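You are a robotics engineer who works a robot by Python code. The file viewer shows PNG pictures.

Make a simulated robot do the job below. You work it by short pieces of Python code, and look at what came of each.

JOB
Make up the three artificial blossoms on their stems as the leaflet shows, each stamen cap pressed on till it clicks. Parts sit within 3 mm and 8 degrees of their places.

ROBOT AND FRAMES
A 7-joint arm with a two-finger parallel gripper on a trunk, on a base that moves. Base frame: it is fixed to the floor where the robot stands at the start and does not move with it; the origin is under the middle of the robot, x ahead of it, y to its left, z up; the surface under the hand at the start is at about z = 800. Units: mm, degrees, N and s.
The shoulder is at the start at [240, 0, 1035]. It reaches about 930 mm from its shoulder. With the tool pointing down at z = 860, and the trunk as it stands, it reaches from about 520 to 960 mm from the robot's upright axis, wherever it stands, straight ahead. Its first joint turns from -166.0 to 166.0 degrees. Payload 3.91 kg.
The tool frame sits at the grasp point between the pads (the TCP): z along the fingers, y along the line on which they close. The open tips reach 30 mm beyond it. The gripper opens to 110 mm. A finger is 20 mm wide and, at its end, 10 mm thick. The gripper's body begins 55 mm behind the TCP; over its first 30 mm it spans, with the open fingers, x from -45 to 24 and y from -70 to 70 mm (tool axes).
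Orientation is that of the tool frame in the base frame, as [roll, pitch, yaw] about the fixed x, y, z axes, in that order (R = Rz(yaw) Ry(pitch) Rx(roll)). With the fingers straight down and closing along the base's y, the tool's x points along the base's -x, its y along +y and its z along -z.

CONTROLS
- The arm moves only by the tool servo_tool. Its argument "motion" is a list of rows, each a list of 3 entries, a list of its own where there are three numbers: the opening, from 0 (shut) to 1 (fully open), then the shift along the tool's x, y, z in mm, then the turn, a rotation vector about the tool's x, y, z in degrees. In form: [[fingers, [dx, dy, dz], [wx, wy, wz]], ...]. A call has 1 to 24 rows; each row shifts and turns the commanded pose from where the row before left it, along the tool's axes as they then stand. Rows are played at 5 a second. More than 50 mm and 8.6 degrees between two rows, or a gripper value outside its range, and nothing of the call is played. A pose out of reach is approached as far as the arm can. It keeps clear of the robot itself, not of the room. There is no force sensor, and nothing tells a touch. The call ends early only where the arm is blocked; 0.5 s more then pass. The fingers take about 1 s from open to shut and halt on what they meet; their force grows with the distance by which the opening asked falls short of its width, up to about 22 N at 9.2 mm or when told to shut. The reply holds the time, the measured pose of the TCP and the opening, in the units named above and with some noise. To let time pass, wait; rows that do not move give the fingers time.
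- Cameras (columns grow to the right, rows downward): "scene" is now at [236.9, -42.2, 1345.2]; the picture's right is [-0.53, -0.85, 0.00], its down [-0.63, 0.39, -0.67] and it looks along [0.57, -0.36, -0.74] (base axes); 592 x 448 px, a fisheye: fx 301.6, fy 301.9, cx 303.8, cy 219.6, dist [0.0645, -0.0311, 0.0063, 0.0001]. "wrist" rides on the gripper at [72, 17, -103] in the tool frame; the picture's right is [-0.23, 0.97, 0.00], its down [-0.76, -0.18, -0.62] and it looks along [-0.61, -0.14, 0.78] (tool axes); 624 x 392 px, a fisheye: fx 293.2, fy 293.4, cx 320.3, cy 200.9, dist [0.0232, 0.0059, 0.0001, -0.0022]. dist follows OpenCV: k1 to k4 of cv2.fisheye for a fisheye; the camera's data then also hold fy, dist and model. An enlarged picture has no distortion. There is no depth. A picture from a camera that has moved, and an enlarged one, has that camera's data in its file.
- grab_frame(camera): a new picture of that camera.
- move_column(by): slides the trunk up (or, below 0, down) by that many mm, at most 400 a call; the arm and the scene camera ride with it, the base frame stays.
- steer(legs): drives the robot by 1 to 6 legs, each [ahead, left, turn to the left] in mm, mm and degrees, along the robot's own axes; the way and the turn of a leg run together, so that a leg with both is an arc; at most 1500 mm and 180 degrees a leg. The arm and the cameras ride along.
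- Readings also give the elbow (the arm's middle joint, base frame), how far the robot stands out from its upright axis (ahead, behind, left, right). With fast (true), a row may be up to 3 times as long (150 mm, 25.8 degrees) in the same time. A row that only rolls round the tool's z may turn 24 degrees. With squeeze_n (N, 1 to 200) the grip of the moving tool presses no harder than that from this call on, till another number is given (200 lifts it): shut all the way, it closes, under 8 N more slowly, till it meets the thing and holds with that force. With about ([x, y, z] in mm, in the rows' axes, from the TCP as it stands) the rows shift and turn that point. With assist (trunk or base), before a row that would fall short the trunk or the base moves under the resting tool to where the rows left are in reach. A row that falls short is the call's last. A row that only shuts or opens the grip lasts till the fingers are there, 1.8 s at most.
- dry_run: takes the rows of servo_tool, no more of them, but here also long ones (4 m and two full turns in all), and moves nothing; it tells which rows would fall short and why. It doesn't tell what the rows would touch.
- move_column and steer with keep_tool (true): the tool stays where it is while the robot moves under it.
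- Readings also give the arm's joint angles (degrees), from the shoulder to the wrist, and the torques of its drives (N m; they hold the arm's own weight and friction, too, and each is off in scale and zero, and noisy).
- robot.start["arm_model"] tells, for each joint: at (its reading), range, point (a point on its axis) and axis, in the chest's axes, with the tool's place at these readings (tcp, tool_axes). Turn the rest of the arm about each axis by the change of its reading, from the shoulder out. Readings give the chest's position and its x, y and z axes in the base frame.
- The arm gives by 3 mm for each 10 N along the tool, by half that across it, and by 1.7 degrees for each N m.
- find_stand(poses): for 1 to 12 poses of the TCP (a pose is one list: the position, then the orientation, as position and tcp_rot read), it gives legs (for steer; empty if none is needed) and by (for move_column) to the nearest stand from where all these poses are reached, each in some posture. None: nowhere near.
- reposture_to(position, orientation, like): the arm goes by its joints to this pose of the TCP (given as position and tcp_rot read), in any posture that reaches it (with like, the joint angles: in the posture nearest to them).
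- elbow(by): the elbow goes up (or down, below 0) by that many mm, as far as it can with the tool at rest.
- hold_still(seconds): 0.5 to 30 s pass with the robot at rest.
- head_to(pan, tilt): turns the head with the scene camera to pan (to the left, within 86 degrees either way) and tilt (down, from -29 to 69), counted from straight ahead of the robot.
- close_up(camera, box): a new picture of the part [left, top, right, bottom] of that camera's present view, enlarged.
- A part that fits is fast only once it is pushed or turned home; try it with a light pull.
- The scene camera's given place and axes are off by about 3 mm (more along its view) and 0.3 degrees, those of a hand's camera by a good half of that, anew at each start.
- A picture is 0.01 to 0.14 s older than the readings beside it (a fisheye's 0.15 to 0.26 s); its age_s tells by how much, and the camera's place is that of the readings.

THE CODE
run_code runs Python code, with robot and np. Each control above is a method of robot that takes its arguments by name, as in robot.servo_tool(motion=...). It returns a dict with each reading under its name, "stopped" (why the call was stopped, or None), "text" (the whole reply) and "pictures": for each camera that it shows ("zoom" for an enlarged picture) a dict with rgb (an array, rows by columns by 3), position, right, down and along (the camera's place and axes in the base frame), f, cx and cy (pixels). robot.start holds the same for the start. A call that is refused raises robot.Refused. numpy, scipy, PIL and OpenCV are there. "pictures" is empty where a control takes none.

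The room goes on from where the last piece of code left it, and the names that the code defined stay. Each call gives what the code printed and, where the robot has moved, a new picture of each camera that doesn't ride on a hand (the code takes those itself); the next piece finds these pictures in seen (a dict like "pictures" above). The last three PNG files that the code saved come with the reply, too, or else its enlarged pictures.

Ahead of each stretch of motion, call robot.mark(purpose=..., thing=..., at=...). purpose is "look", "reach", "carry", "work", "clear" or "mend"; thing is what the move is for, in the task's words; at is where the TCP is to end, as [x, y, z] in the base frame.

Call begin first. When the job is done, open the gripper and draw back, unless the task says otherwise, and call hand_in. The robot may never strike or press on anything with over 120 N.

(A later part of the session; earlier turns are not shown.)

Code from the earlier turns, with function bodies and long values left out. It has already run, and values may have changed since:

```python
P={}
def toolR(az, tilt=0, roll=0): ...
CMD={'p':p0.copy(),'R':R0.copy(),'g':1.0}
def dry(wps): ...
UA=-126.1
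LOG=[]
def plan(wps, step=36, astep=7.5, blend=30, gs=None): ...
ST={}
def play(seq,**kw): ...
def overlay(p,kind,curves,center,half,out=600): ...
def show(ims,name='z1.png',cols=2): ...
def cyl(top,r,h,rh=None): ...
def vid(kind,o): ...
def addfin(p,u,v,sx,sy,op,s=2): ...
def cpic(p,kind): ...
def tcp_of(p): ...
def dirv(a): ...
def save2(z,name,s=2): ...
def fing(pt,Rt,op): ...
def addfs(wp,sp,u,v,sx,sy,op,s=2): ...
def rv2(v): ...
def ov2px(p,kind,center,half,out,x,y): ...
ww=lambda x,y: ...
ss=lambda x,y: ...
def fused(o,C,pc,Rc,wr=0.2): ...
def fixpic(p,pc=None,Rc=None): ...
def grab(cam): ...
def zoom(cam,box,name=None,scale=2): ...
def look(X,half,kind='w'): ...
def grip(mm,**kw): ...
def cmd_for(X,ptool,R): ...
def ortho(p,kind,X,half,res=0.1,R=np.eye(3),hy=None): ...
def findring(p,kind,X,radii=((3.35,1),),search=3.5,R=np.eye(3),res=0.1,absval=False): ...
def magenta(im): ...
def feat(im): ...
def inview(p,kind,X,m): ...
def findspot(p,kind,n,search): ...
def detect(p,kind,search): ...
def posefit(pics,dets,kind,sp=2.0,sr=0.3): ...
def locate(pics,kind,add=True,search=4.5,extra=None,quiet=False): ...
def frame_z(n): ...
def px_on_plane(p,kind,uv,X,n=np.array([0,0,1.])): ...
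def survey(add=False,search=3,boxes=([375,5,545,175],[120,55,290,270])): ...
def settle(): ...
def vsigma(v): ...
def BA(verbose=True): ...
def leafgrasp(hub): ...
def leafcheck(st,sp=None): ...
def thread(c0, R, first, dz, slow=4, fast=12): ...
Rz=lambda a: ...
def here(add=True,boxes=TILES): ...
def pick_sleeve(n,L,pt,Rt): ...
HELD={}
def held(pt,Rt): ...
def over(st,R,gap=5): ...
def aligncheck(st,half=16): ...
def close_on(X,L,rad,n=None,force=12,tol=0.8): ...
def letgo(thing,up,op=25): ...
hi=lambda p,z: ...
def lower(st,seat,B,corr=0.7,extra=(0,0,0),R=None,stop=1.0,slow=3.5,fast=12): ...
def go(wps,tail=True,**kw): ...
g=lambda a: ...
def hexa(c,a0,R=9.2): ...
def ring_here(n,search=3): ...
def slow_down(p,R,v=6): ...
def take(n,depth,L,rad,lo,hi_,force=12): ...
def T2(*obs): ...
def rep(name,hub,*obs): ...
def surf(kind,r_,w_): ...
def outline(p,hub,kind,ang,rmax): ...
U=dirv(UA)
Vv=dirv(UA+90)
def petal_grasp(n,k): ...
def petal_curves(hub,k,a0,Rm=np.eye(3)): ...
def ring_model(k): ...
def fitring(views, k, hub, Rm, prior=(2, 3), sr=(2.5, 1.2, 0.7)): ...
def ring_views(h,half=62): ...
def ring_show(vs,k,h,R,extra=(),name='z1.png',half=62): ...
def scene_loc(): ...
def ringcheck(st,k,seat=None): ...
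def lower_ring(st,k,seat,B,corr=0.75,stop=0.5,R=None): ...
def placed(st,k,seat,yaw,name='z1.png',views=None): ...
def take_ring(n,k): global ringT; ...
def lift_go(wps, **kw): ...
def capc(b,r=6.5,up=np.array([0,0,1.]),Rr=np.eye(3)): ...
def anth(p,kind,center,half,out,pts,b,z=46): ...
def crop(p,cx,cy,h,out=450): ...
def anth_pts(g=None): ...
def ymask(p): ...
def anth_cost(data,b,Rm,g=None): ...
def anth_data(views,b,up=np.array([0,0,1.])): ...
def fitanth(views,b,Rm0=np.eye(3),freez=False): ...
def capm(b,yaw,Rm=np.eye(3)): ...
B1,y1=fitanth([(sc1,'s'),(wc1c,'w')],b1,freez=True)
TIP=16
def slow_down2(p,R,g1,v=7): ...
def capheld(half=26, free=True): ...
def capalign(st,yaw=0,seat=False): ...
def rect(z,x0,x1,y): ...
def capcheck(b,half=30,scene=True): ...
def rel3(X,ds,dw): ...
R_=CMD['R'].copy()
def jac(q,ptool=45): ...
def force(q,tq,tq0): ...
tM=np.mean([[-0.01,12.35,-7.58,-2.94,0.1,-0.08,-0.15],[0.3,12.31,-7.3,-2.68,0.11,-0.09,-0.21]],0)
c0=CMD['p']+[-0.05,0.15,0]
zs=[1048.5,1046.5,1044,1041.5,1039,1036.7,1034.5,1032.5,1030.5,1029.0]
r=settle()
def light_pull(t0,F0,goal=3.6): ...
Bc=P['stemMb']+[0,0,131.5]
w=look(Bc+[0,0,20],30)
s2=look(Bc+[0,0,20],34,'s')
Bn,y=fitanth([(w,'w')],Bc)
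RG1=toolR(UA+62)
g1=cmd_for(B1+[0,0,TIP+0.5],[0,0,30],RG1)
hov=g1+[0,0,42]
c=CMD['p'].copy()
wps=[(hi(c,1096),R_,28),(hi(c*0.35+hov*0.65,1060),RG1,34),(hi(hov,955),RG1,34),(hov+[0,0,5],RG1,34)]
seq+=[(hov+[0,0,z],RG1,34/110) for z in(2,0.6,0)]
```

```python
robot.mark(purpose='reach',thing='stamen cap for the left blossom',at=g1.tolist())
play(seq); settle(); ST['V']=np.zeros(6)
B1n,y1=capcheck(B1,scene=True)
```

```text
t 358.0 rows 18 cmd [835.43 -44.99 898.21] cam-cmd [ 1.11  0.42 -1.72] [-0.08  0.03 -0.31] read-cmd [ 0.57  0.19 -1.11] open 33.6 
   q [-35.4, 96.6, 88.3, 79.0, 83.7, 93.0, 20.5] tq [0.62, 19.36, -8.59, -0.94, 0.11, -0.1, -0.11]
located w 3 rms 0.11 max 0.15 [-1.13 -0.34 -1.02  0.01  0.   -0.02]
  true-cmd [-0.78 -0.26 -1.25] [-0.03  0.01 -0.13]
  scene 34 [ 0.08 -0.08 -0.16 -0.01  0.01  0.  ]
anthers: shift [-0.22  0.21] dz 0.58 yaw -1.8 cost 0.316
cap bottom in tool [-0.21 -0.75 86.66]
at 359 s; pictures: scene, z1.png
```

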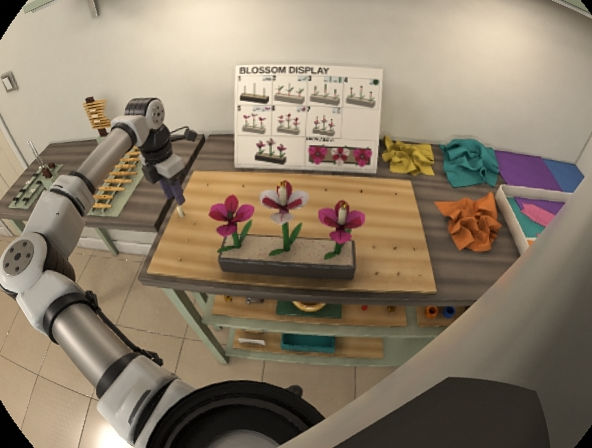

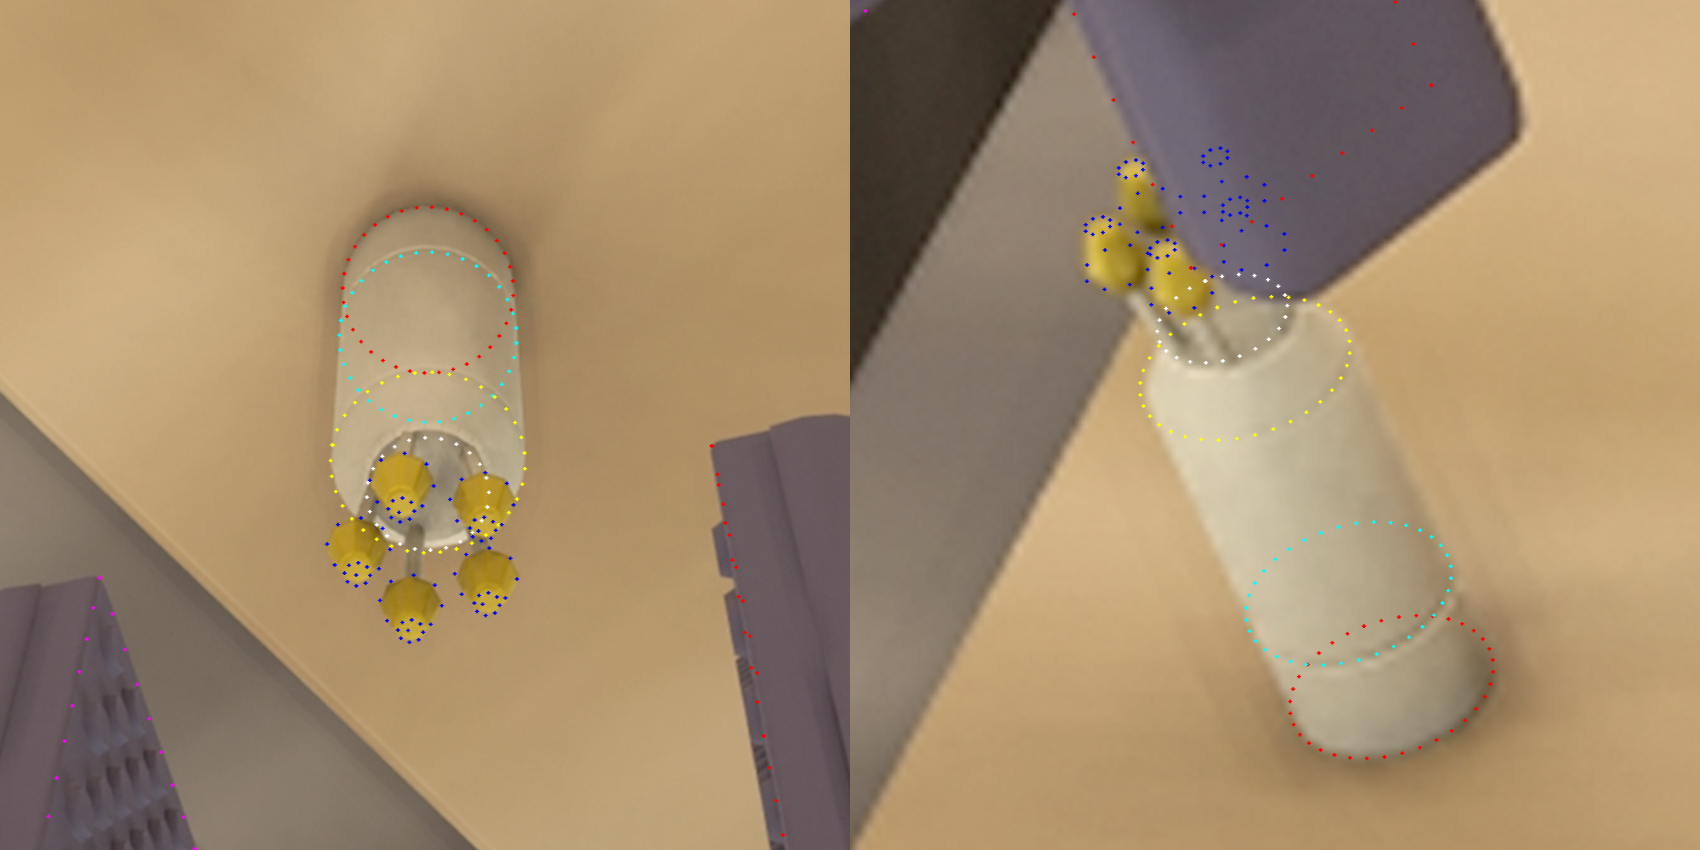

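```python
Rt=ST['Rt']; g1b=g1+Rt@[0,-0.35,0]+[0,0,0.7]
slow_down2(g1b,RG1,26)
B1m,y1=capcheck(B1n*[1,1,0]+[0,0,809.8],scene=False)
```

```text
t 360.3 rows 7 cmd [835.74 -44.84 856.91] cam-cmd [ 0.3  -0.77 -0.54] [-0.1   0.05 -0.27] read-cmd [ 1.36 -0.36 -0.11] open 26.2 
   q [-35.4, 93.7, 90.8, 79.5, 86.0, 89.9, 20.2] tq [0.61, 18.9, -8.24, -0.53, 0.08, -0.14, -0.11]
no landmarks
  true-cmd [-0.97 -0.51 -1.11] [-0.03  0.02 -0.12]
  scene 34 [ 0.1  -0.02 -0.11 -0.01 -0.   -0.  ]
anthers: shift [-0.85  0.46] dz 0.00 yaw -1.9 cost 0.011
cap bottom in tool [-1.12 -0.1  45.69]
at 361 s; pictures: scene, z1.png
```

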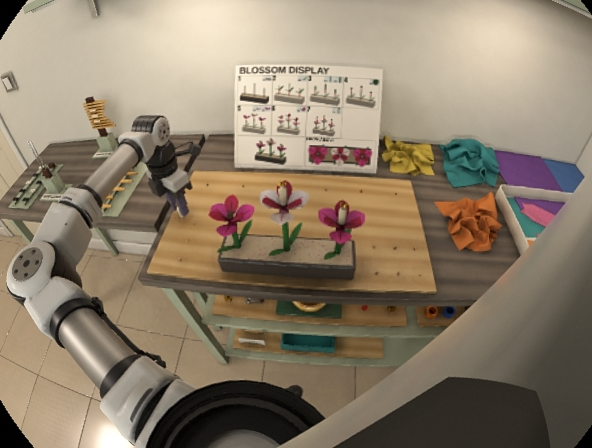

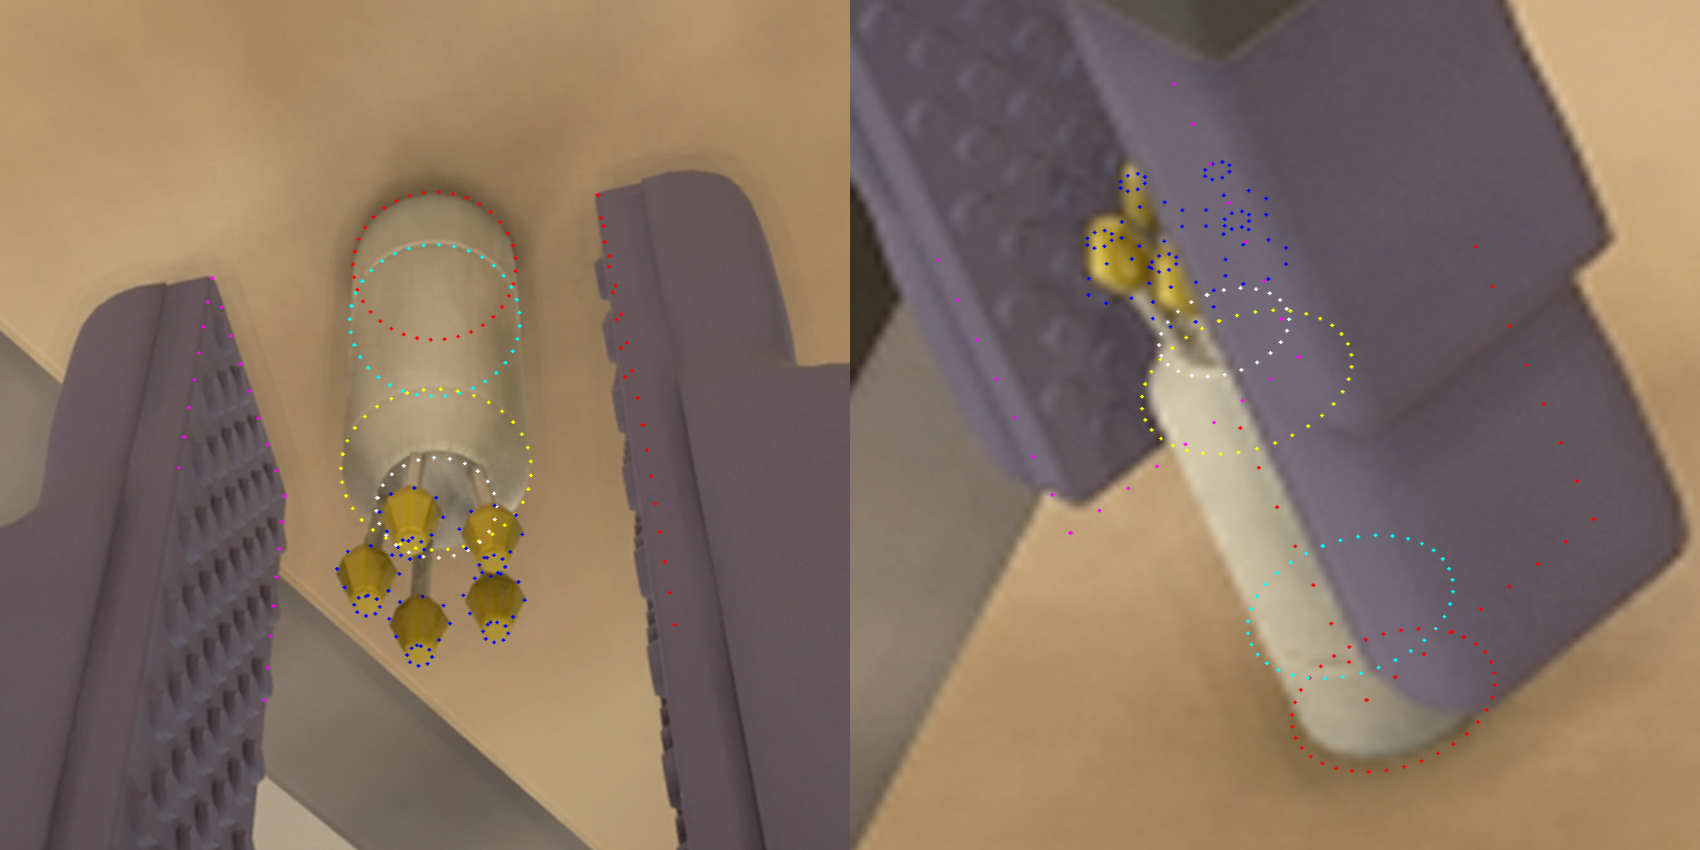

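```python
close_on(B1m+[0,0,30],30,6.5,force=200); settle()
pt,Rt,H,B,up,w=capheld()
show([overlay(w,'w',capm(B,y1),B+22*up,22,850)],cols=1)
HELD['top']=HELD['top']+[0.9,-0.1,-0.9]
RP1=toolR(UA+62+1.5); tg=over('L',RP1,5); c=CMD['p'].copy()
wps=[(hi(c,915),RG1,None),(hi(c*0.5+tg*0.5,1038),RP1,None),(hi(tg,1041),RP1,None),(tg,RP1,None)]
print(dry([w_[:2] for w_ in wps]+[(tg-[0,0,22],RP1)]))
for p_,R1,g_ in plan(wps,blend=25): print(np.round(p_),'bottom z',round(p_[2]-45),'uv',np.round([(p_-P['stemL'])@U,(p_-P['stemL'])@Vv]))
```

```text
top in tool [-1.11 -0.08 15.69]
t 361.6 rows 1 cmd [835.74 -44.84 856.91] cam-cmd [ 0.49 -0.77 -0.83] [-0.1   0.06 -0.27] read-cmd [ 1.46 -0.26 -0.51] open 11.6 
   q [-35.4, 93.7, 90.8, 79.4, 86.0, 89.9, 20.2] tq [0.54, 19.38, -8.71, -0.09, -0.01, -0.03, -0.17]
no landmarks
  true-cmd [-0.95 -0.51 -1.11] [-0.03  0.02 -0.12]
every row is in reach
[836. -45. 871.] bottom z 826 uv [-187.  121.]
[835. -45. 898.] bottom z 853 uv [-186.  121.]
[824. -50. 929.] bottom z 884 uv [-176.  114.]
[802. -58. 955.] bottom z 910 uv [-157.  102.]
[781. -66. 980.] bottom z 935 uv [-138.   89.]
[ 760.  -74. 1005.] bottom z 960 uv [-118.   77.]
[ 737.  -83. 1029.] bottom z 984 uv [-98.  64.]
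[ 707.  -94. 1039.] bottom z 994 uv [-71.  46.]
[ 675. -107. 1040.] bottom z 995 uv [-42.  28.]
[ 644. -119. 1040.] bottom z 995 uv [-14.   9.]
[ 628. -125. 1023.] bottom z 978 uv [0. 1.]
[ 628. -125. 1009.] bottom z 964 uv [0. 1.]
at 362 s; pictures: scene, z1.png
```

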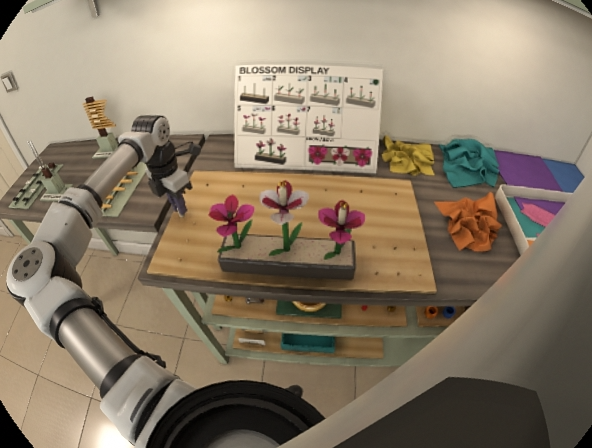

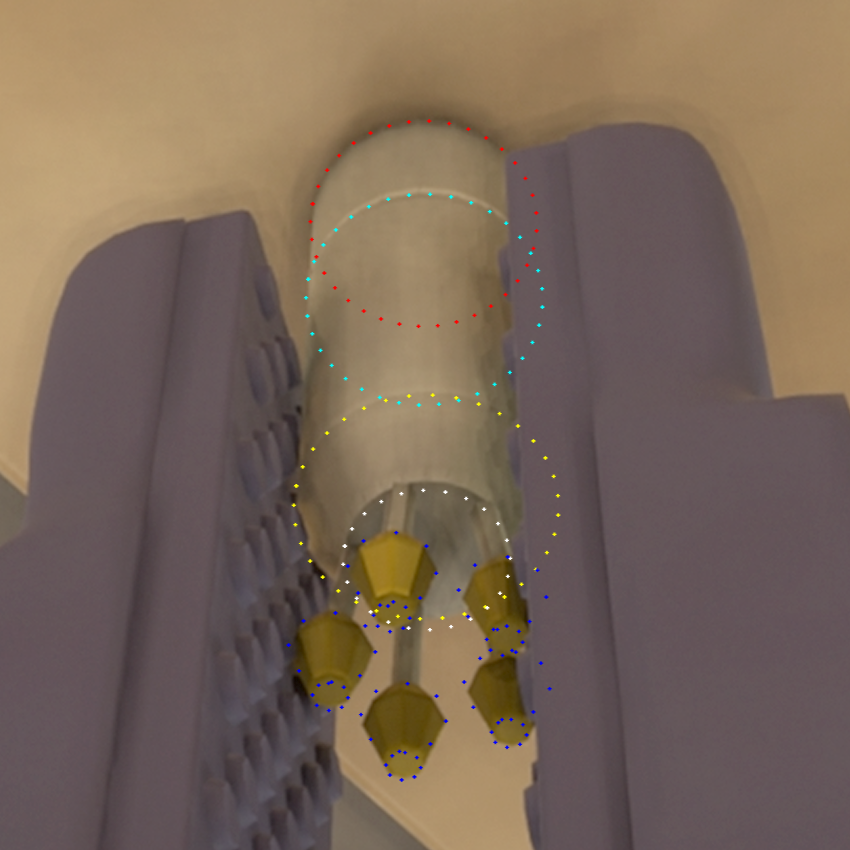

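```python
robot.mark(purpose='carry',thing='stamen cap for the left blossom',at=(tg-[0,0,13]).tolist())
r=lift_go(wps,blend=25); ST['V']=np.zeros(6); tL=np.mean([LOG[-1][7],r['joint torques']],0)
H,B,up=capalign('L')
```

```text
rows 17
t 365.7 rows 17 cmd [ 628.15 -124.76 1008.9 ] cam-cmd [-1.42  1.27 -1.4 ] [ 0.06 -0.2  -0.53] read-cmd [-1.05  0.56 -1.7 ] open 11.6 
   q [-44.3, 108.4, 73.4, 115.8, 66.3, 96.0, -12.4] tq [0.84, 12.75, -8.04, -2.79, 0.1, -0.06, -0.06]
located w 9 rms 0.03 max 0.07 [-0.34 -0.01 -1.   -0.04  0.01 -0.16]
  true-cmd [-0.33  0.19 -1.23] [-0.02 -0.08 -0.35]
  scene 34 [ 0.04 -0.07 -0.14 -0.01  0.   -0.  ]
bottom - tip [-0.26  0.18  3.77] bottom - hub top [-0.26  0.18 11.86] tilt [-0.1 -0. ]
at 366 s; pictures: scene, z1.png
```

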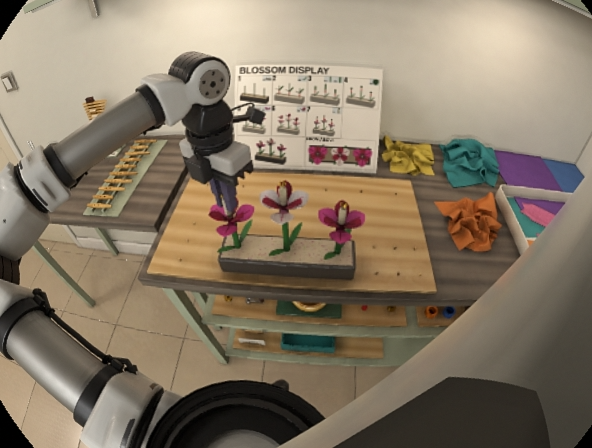

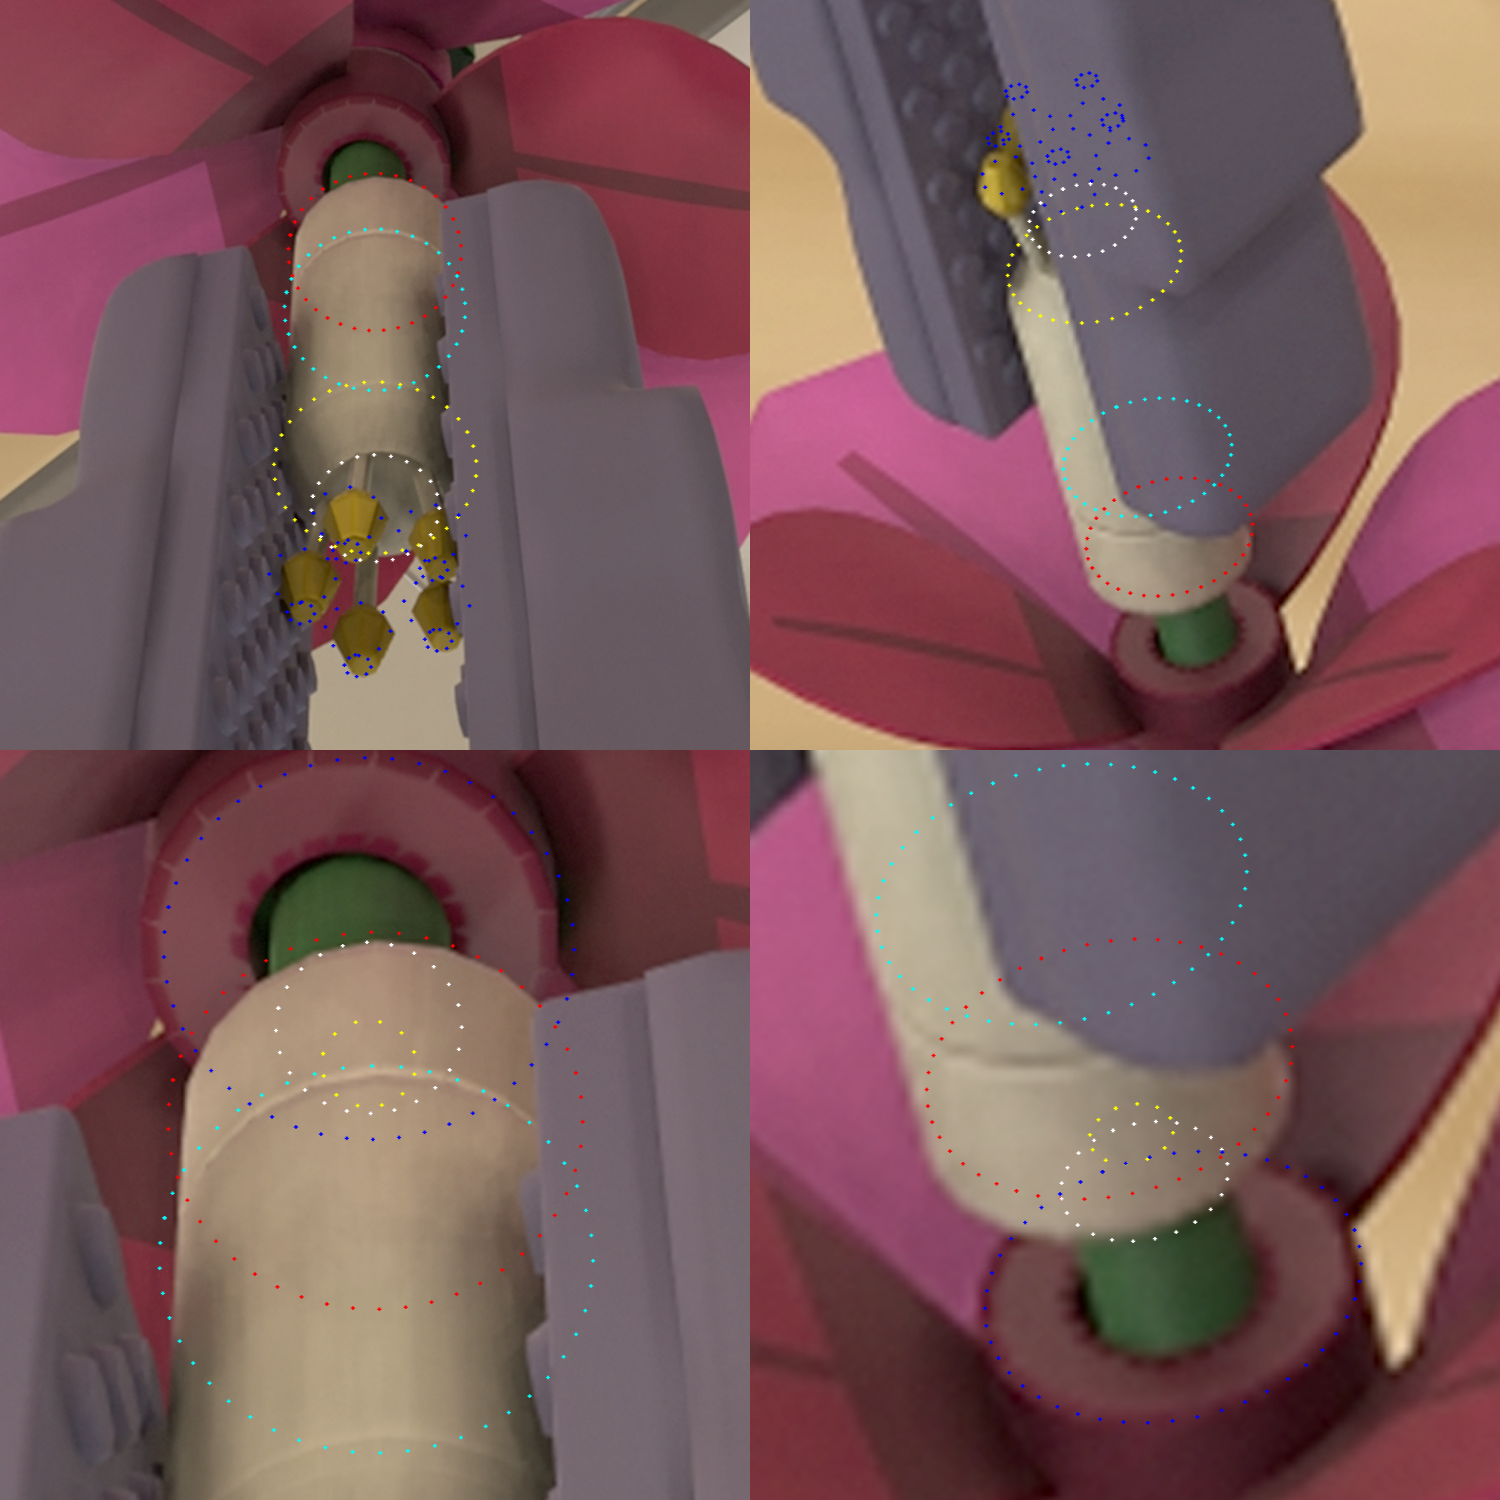

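```python
x=rel3(B,(0.0,1.55),(0.48,0.45)); e=B-P['stemL']+x; print('cap bottom - tip',e)
HELD['top']=HELD['top']+ST['Rt'].T@x
H,B,up=capalign('L')
```

```text
extra [-0.93  0.84 -0.78] res [-0.22 -0.11  0.22 -0.12]
cap bottom - tip [-1.19  1.02  2.98]
located w 9 rms 0.04 max 0.06 [-0.4  -0.04 -1.03 -0.03 -0.01 -0.16]
  true-cmd [-0.36  0.17 -1.26] [-0.02 -0.09 -0.35]
  scene 34 [ 0.07 -0.07 -0.14 -0.01  0.01  0.  ]
bottom - tip [-1.21  1.01  2.96] bottom - hub top [-1.2   1.01 11.05] tilt [-0.11 -0.01]
at 366 s; pictures: z1.png
```

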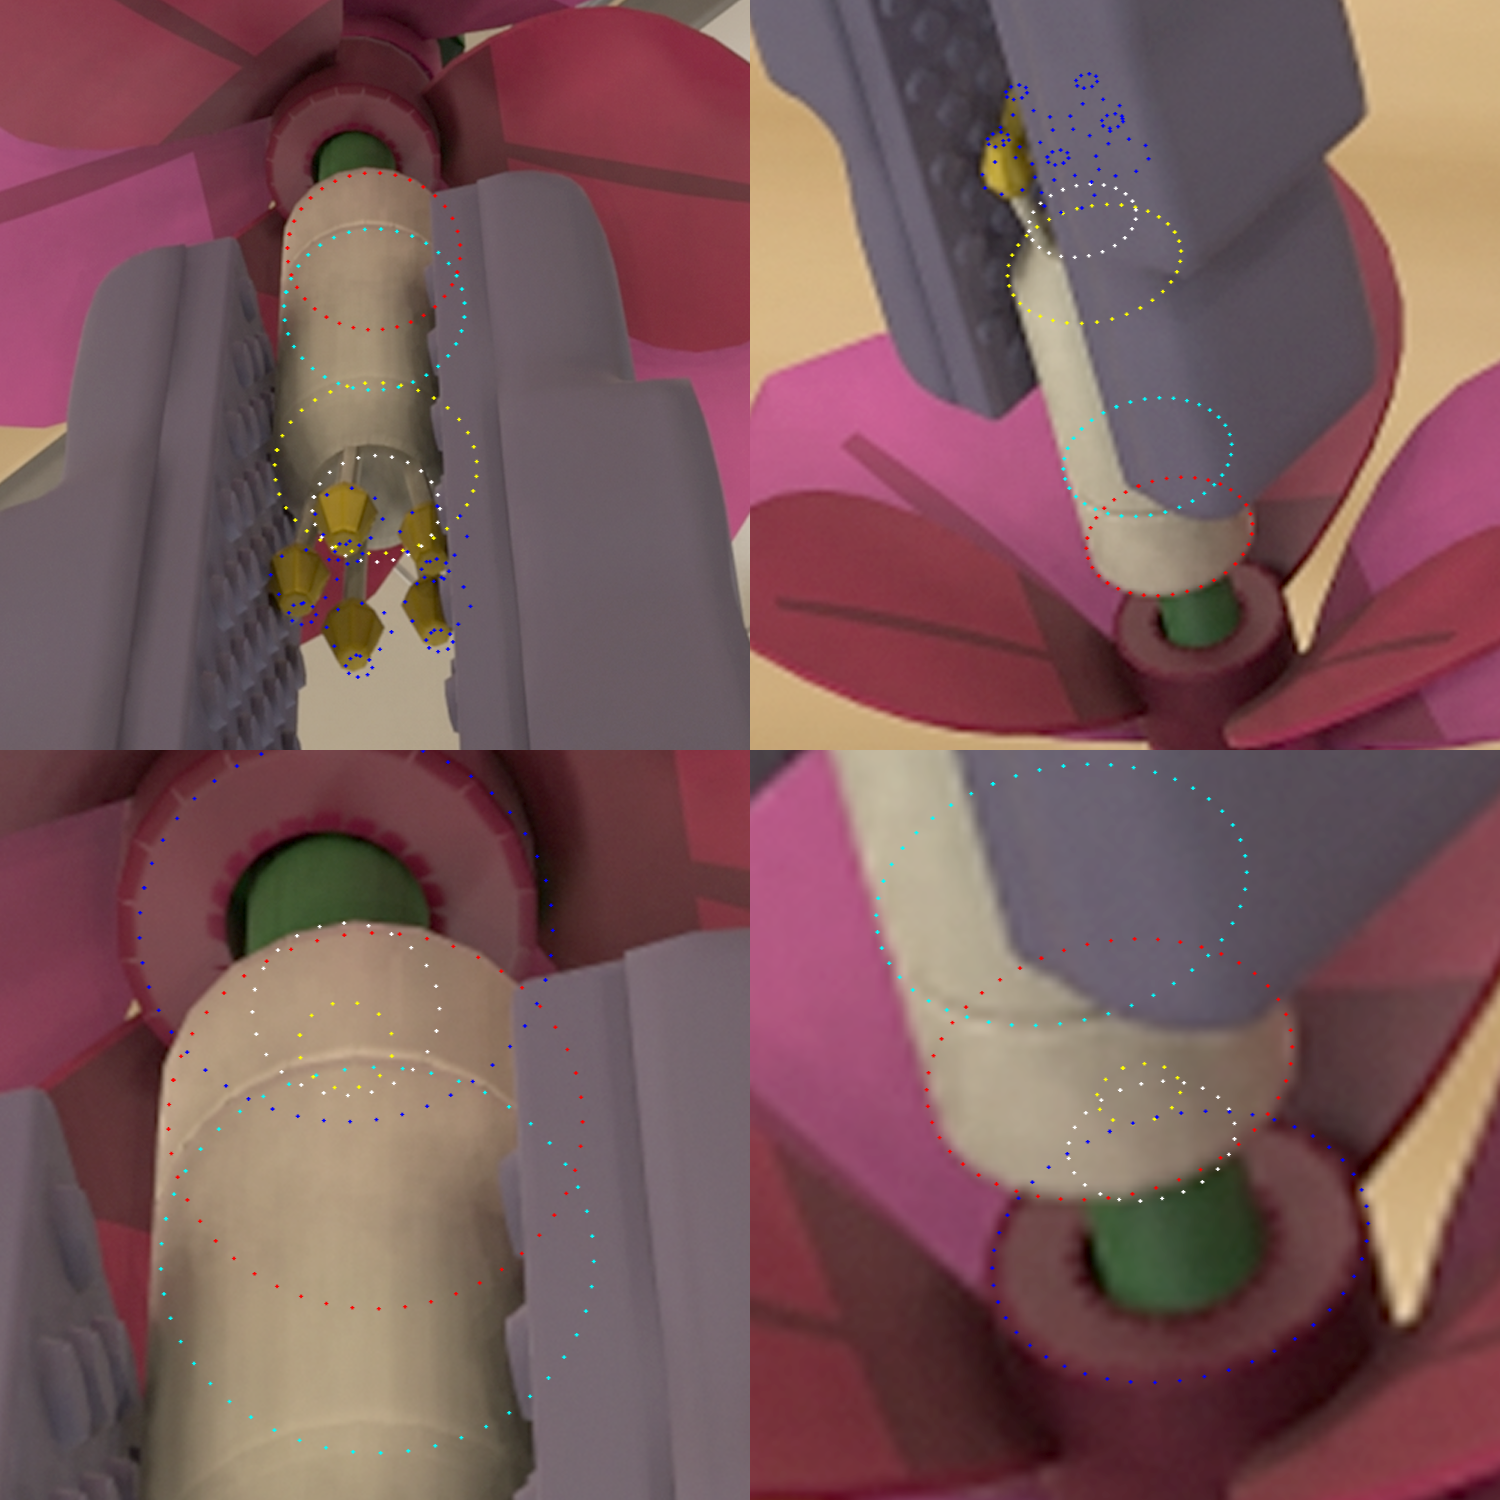

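```python
R_=CMD['R'].copy(); c0=CMD['p']-e*[0.72,0.72,0]
print(dry([(c0+[0,0,-20],R_)]))
r=play([(c0+[0,0,z],R_,0.0) for z in(0,-0.6,-2.2,-4.5,-7,-9.3)]); r=settle(); print(force(r['joint angles'],r['joint torques'],tL))
H,B,up=capalign('L')
```

```text
every row is in reach
t 367.8 rows 6 cmd [ 629.01 -125.49  999.6 ] cam-cmd [-0.27  0.25  0.91] [ 0.   -0.26 -0.38] read-cmd [-0.31 -0.31 -0.  ] open 11.6 
   q [-44.2, 107.9, 74.3, 116.1, 67.2, 95.4, -12.5] tq [0.75, 13.06, -8.04, -2.63, 0.14, 0.0, -0.19]
[-0.02  0.14  0.12]
located w 12 rms 0.12 max 0.31 [-0.11 -0.27  0.07  0.09 -0.01 -0.23]
  true-cmd [ 0.22 -0.02  0.45] [ 0.09 -0.1  -0.36]
  scene 34 [ 0.1  -0.07 -0.12 -0.01  0.    0.  ]
bottom - tip [ 0.24  0.18 -4.63] bottom - hub top [0.24 0.18 3.45] tilt [-0.12 -0.12]
at 368 s; pictures: scene, z1.png
```

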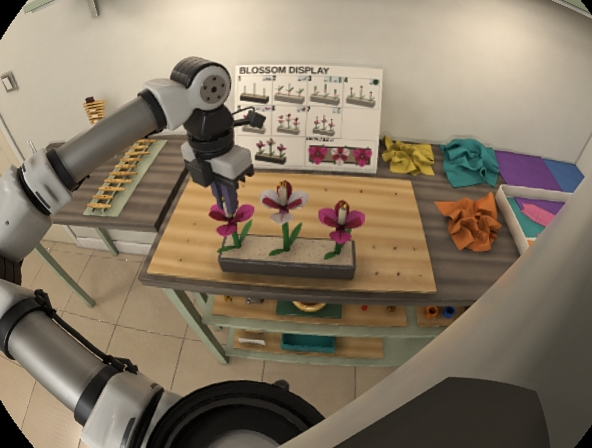

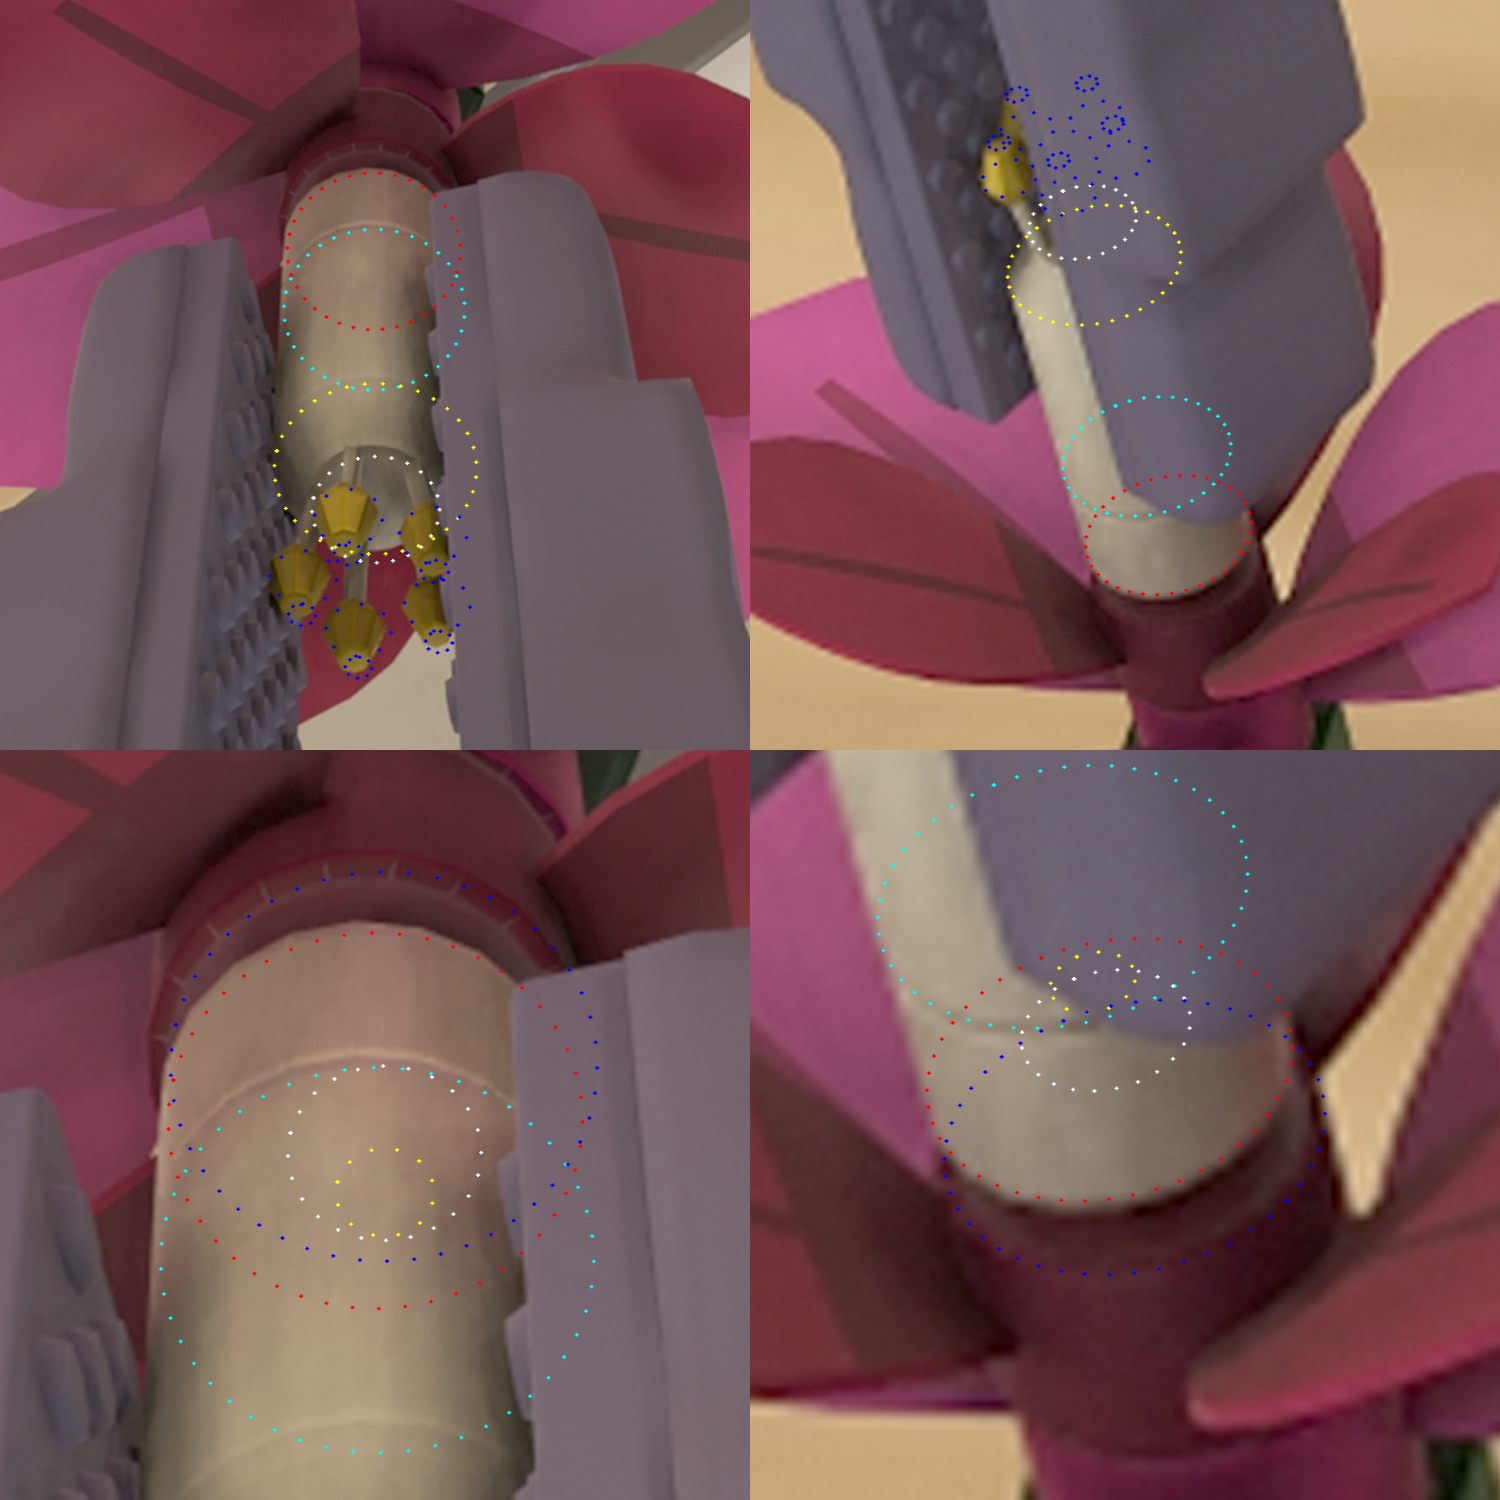

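```python
c0=CMD['p'].copy()
robot.mark(purpose='work',thing='stamen cap on the left stem',at=(c0-[0,0,2.7]).tolist())
play([(c0-[0,0,z],R_,0.0) for z in(1.5,3.7,6,8.2,10.0)]); r=settle(); FL=force(r['joint angles'],r['joint torques'],tL); print(r['position'],FL)
H,B,up=capalign('L')
```

```text
t 369.4 rows 5 cmd [ 629.01 -125.49  989.6 ] cam-cmd [-1.72 -0.4   8.2 ] [-0.03 -0.49 -0.4 ] read-cmd [-0.21 -0.21  8.3 ] open 11.6 
   q [-44.2, 107.7, 74.7, 116.3, 67.6, 95.0, -12.6] tq [-0.16, 8.35, -0.8, 0.21, 0.14, 0.01, -0.09]
[628.8, -125.6, 997.9] [  0.28   0.59 -20.44]
located w 12 rms 0.17 max 0.44 [ 0.18 -0.22  6.25  0.05  0.01 -0.15]
  true-cmd [ 0.07 -0.2   8.02] [ 0.02 -0.15 -0.3 ]
  scene 34 [ 0.   -0.09 -0.02 -0.02  0.    0.  ]
bottom - tip [ 0.13 -0.07 -7.06] bottom - hub top [ 0.13 -0.07  1.03] tilt [-0.17 -0.05]
at 370 s; pictures: scene, z1.png
```

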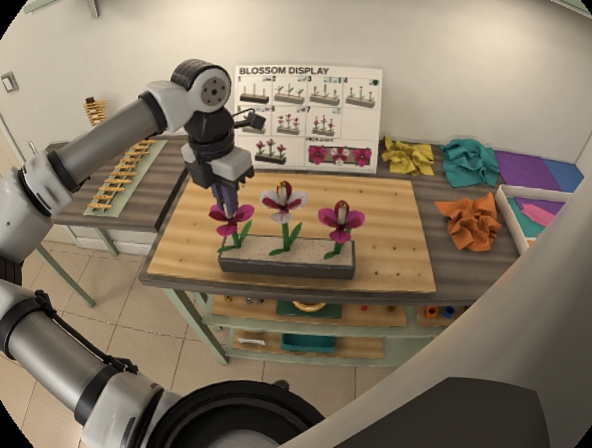

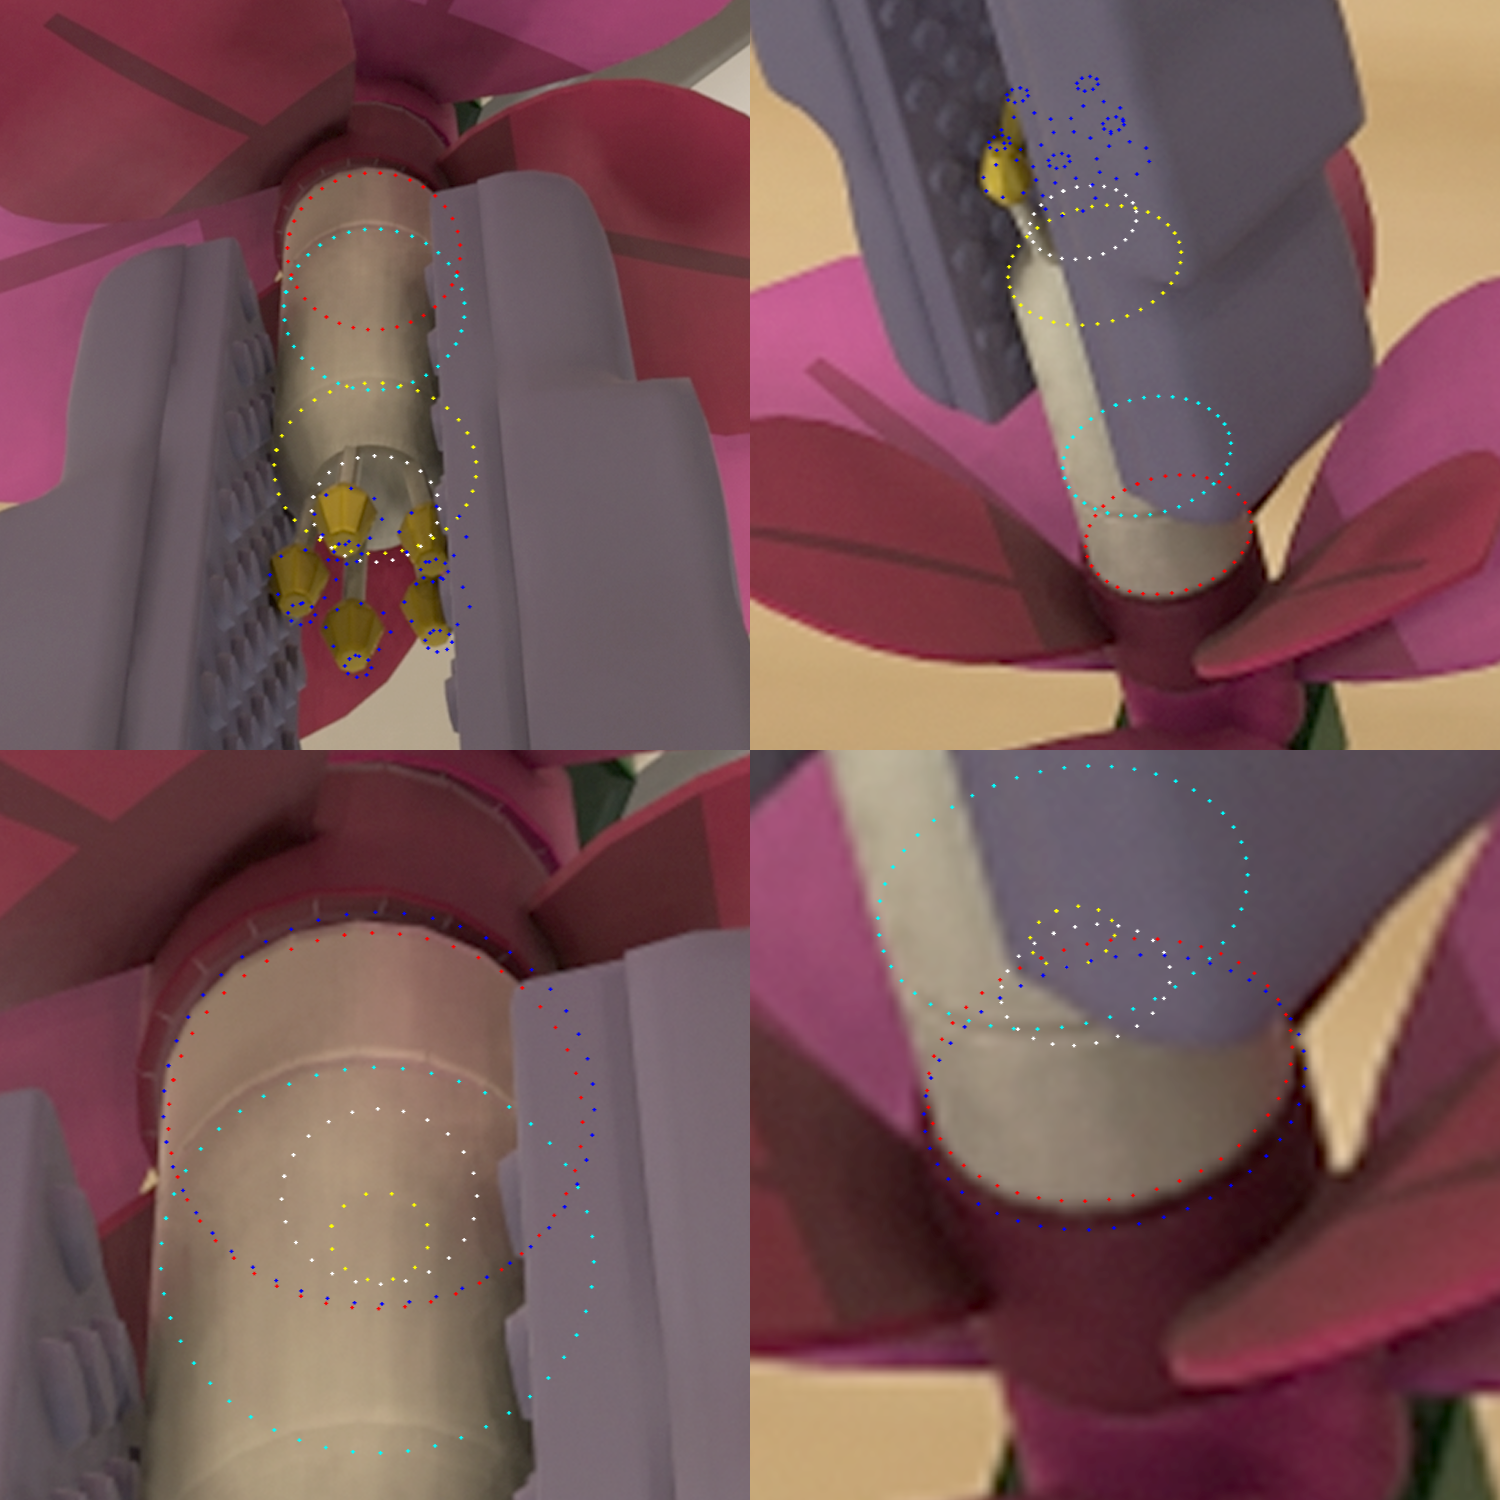

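```python
light_pull(tL,FL[2])
H,B,up=capalign('L')
```

```text
t 370.8 rows 4 cmd [ 629.01 -125.49  998.37] cam-cmd [-0.32  0.28 -1.35] [ 0.02 -0.29 -0.38] read-cmd [ 0.09 -0.21 -0.47] open 11.6 
   q [-44.2, 107.8, 74.5, 116.2, 67.3, 95.2, -12.5] tq [-1.38, 12.93, -7.91, -3.3, 0.31, 0.41, -0.08]
  force [0.6  2.29 0.61] [629.1, -125.7, 997.9]
t 371.1 rows 1 cmd [ 629.01 -125.49  999.37] cam-cmd [-0.23  0.33 -2.35] [-0.01 -0.16 -0.38] read-cmd [ 0.19 -0.21 -1.47] open 11.6 
   q [-44.2, 107.8, 74.6, 116.1, 67.2, 95.2, -12.4] tq [-0.14, 13.22, -7.88, -3.87, 0.75, 0.12, -0.1]
  force [2.53 1.37 0.34] [629.2, -125.7, 997.9]
t 371.4 rows 1 cmd [ 629.01 -125.49 1000.37] cam-cmd [-0.78 -0.5  -2.78] [-0.05 -0.09 -0.53] read-cmd [ 0.19 -0.11 -2.47] open 11.6 
   q [-44.2, 107.8, 74.6, 116.1, 67.2, 95.2, -12.4] tq [-0.77, 14.31, -8.74, -3.35, 0.59, 0.36, -0.19]
  force [1.51 2.23 3.1 ] [629.2, -125.6, 997.9]
  held [1.41 2.2  2.24] [629.2, -125.6, 997.9]
located w 12 rms 0.07 max 0.2 [-0.4  -0.2  -1.94  0.02 -0.02 -0.21]
  true-cmd [-0.18 -0.23 -2.41] [-0.01 -0.07 -0.4 ]
  scene 34 [ 0.09 -0.1  -0.16 -0.01  0.    0.  ]
bottom - tip [-0.18 -0.12 -6.72] bottom - hub top [-0.18 -0.12  1.37] tilt [-0.1  -0.02]
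at 372 s; pictures: scene, z1.png
```

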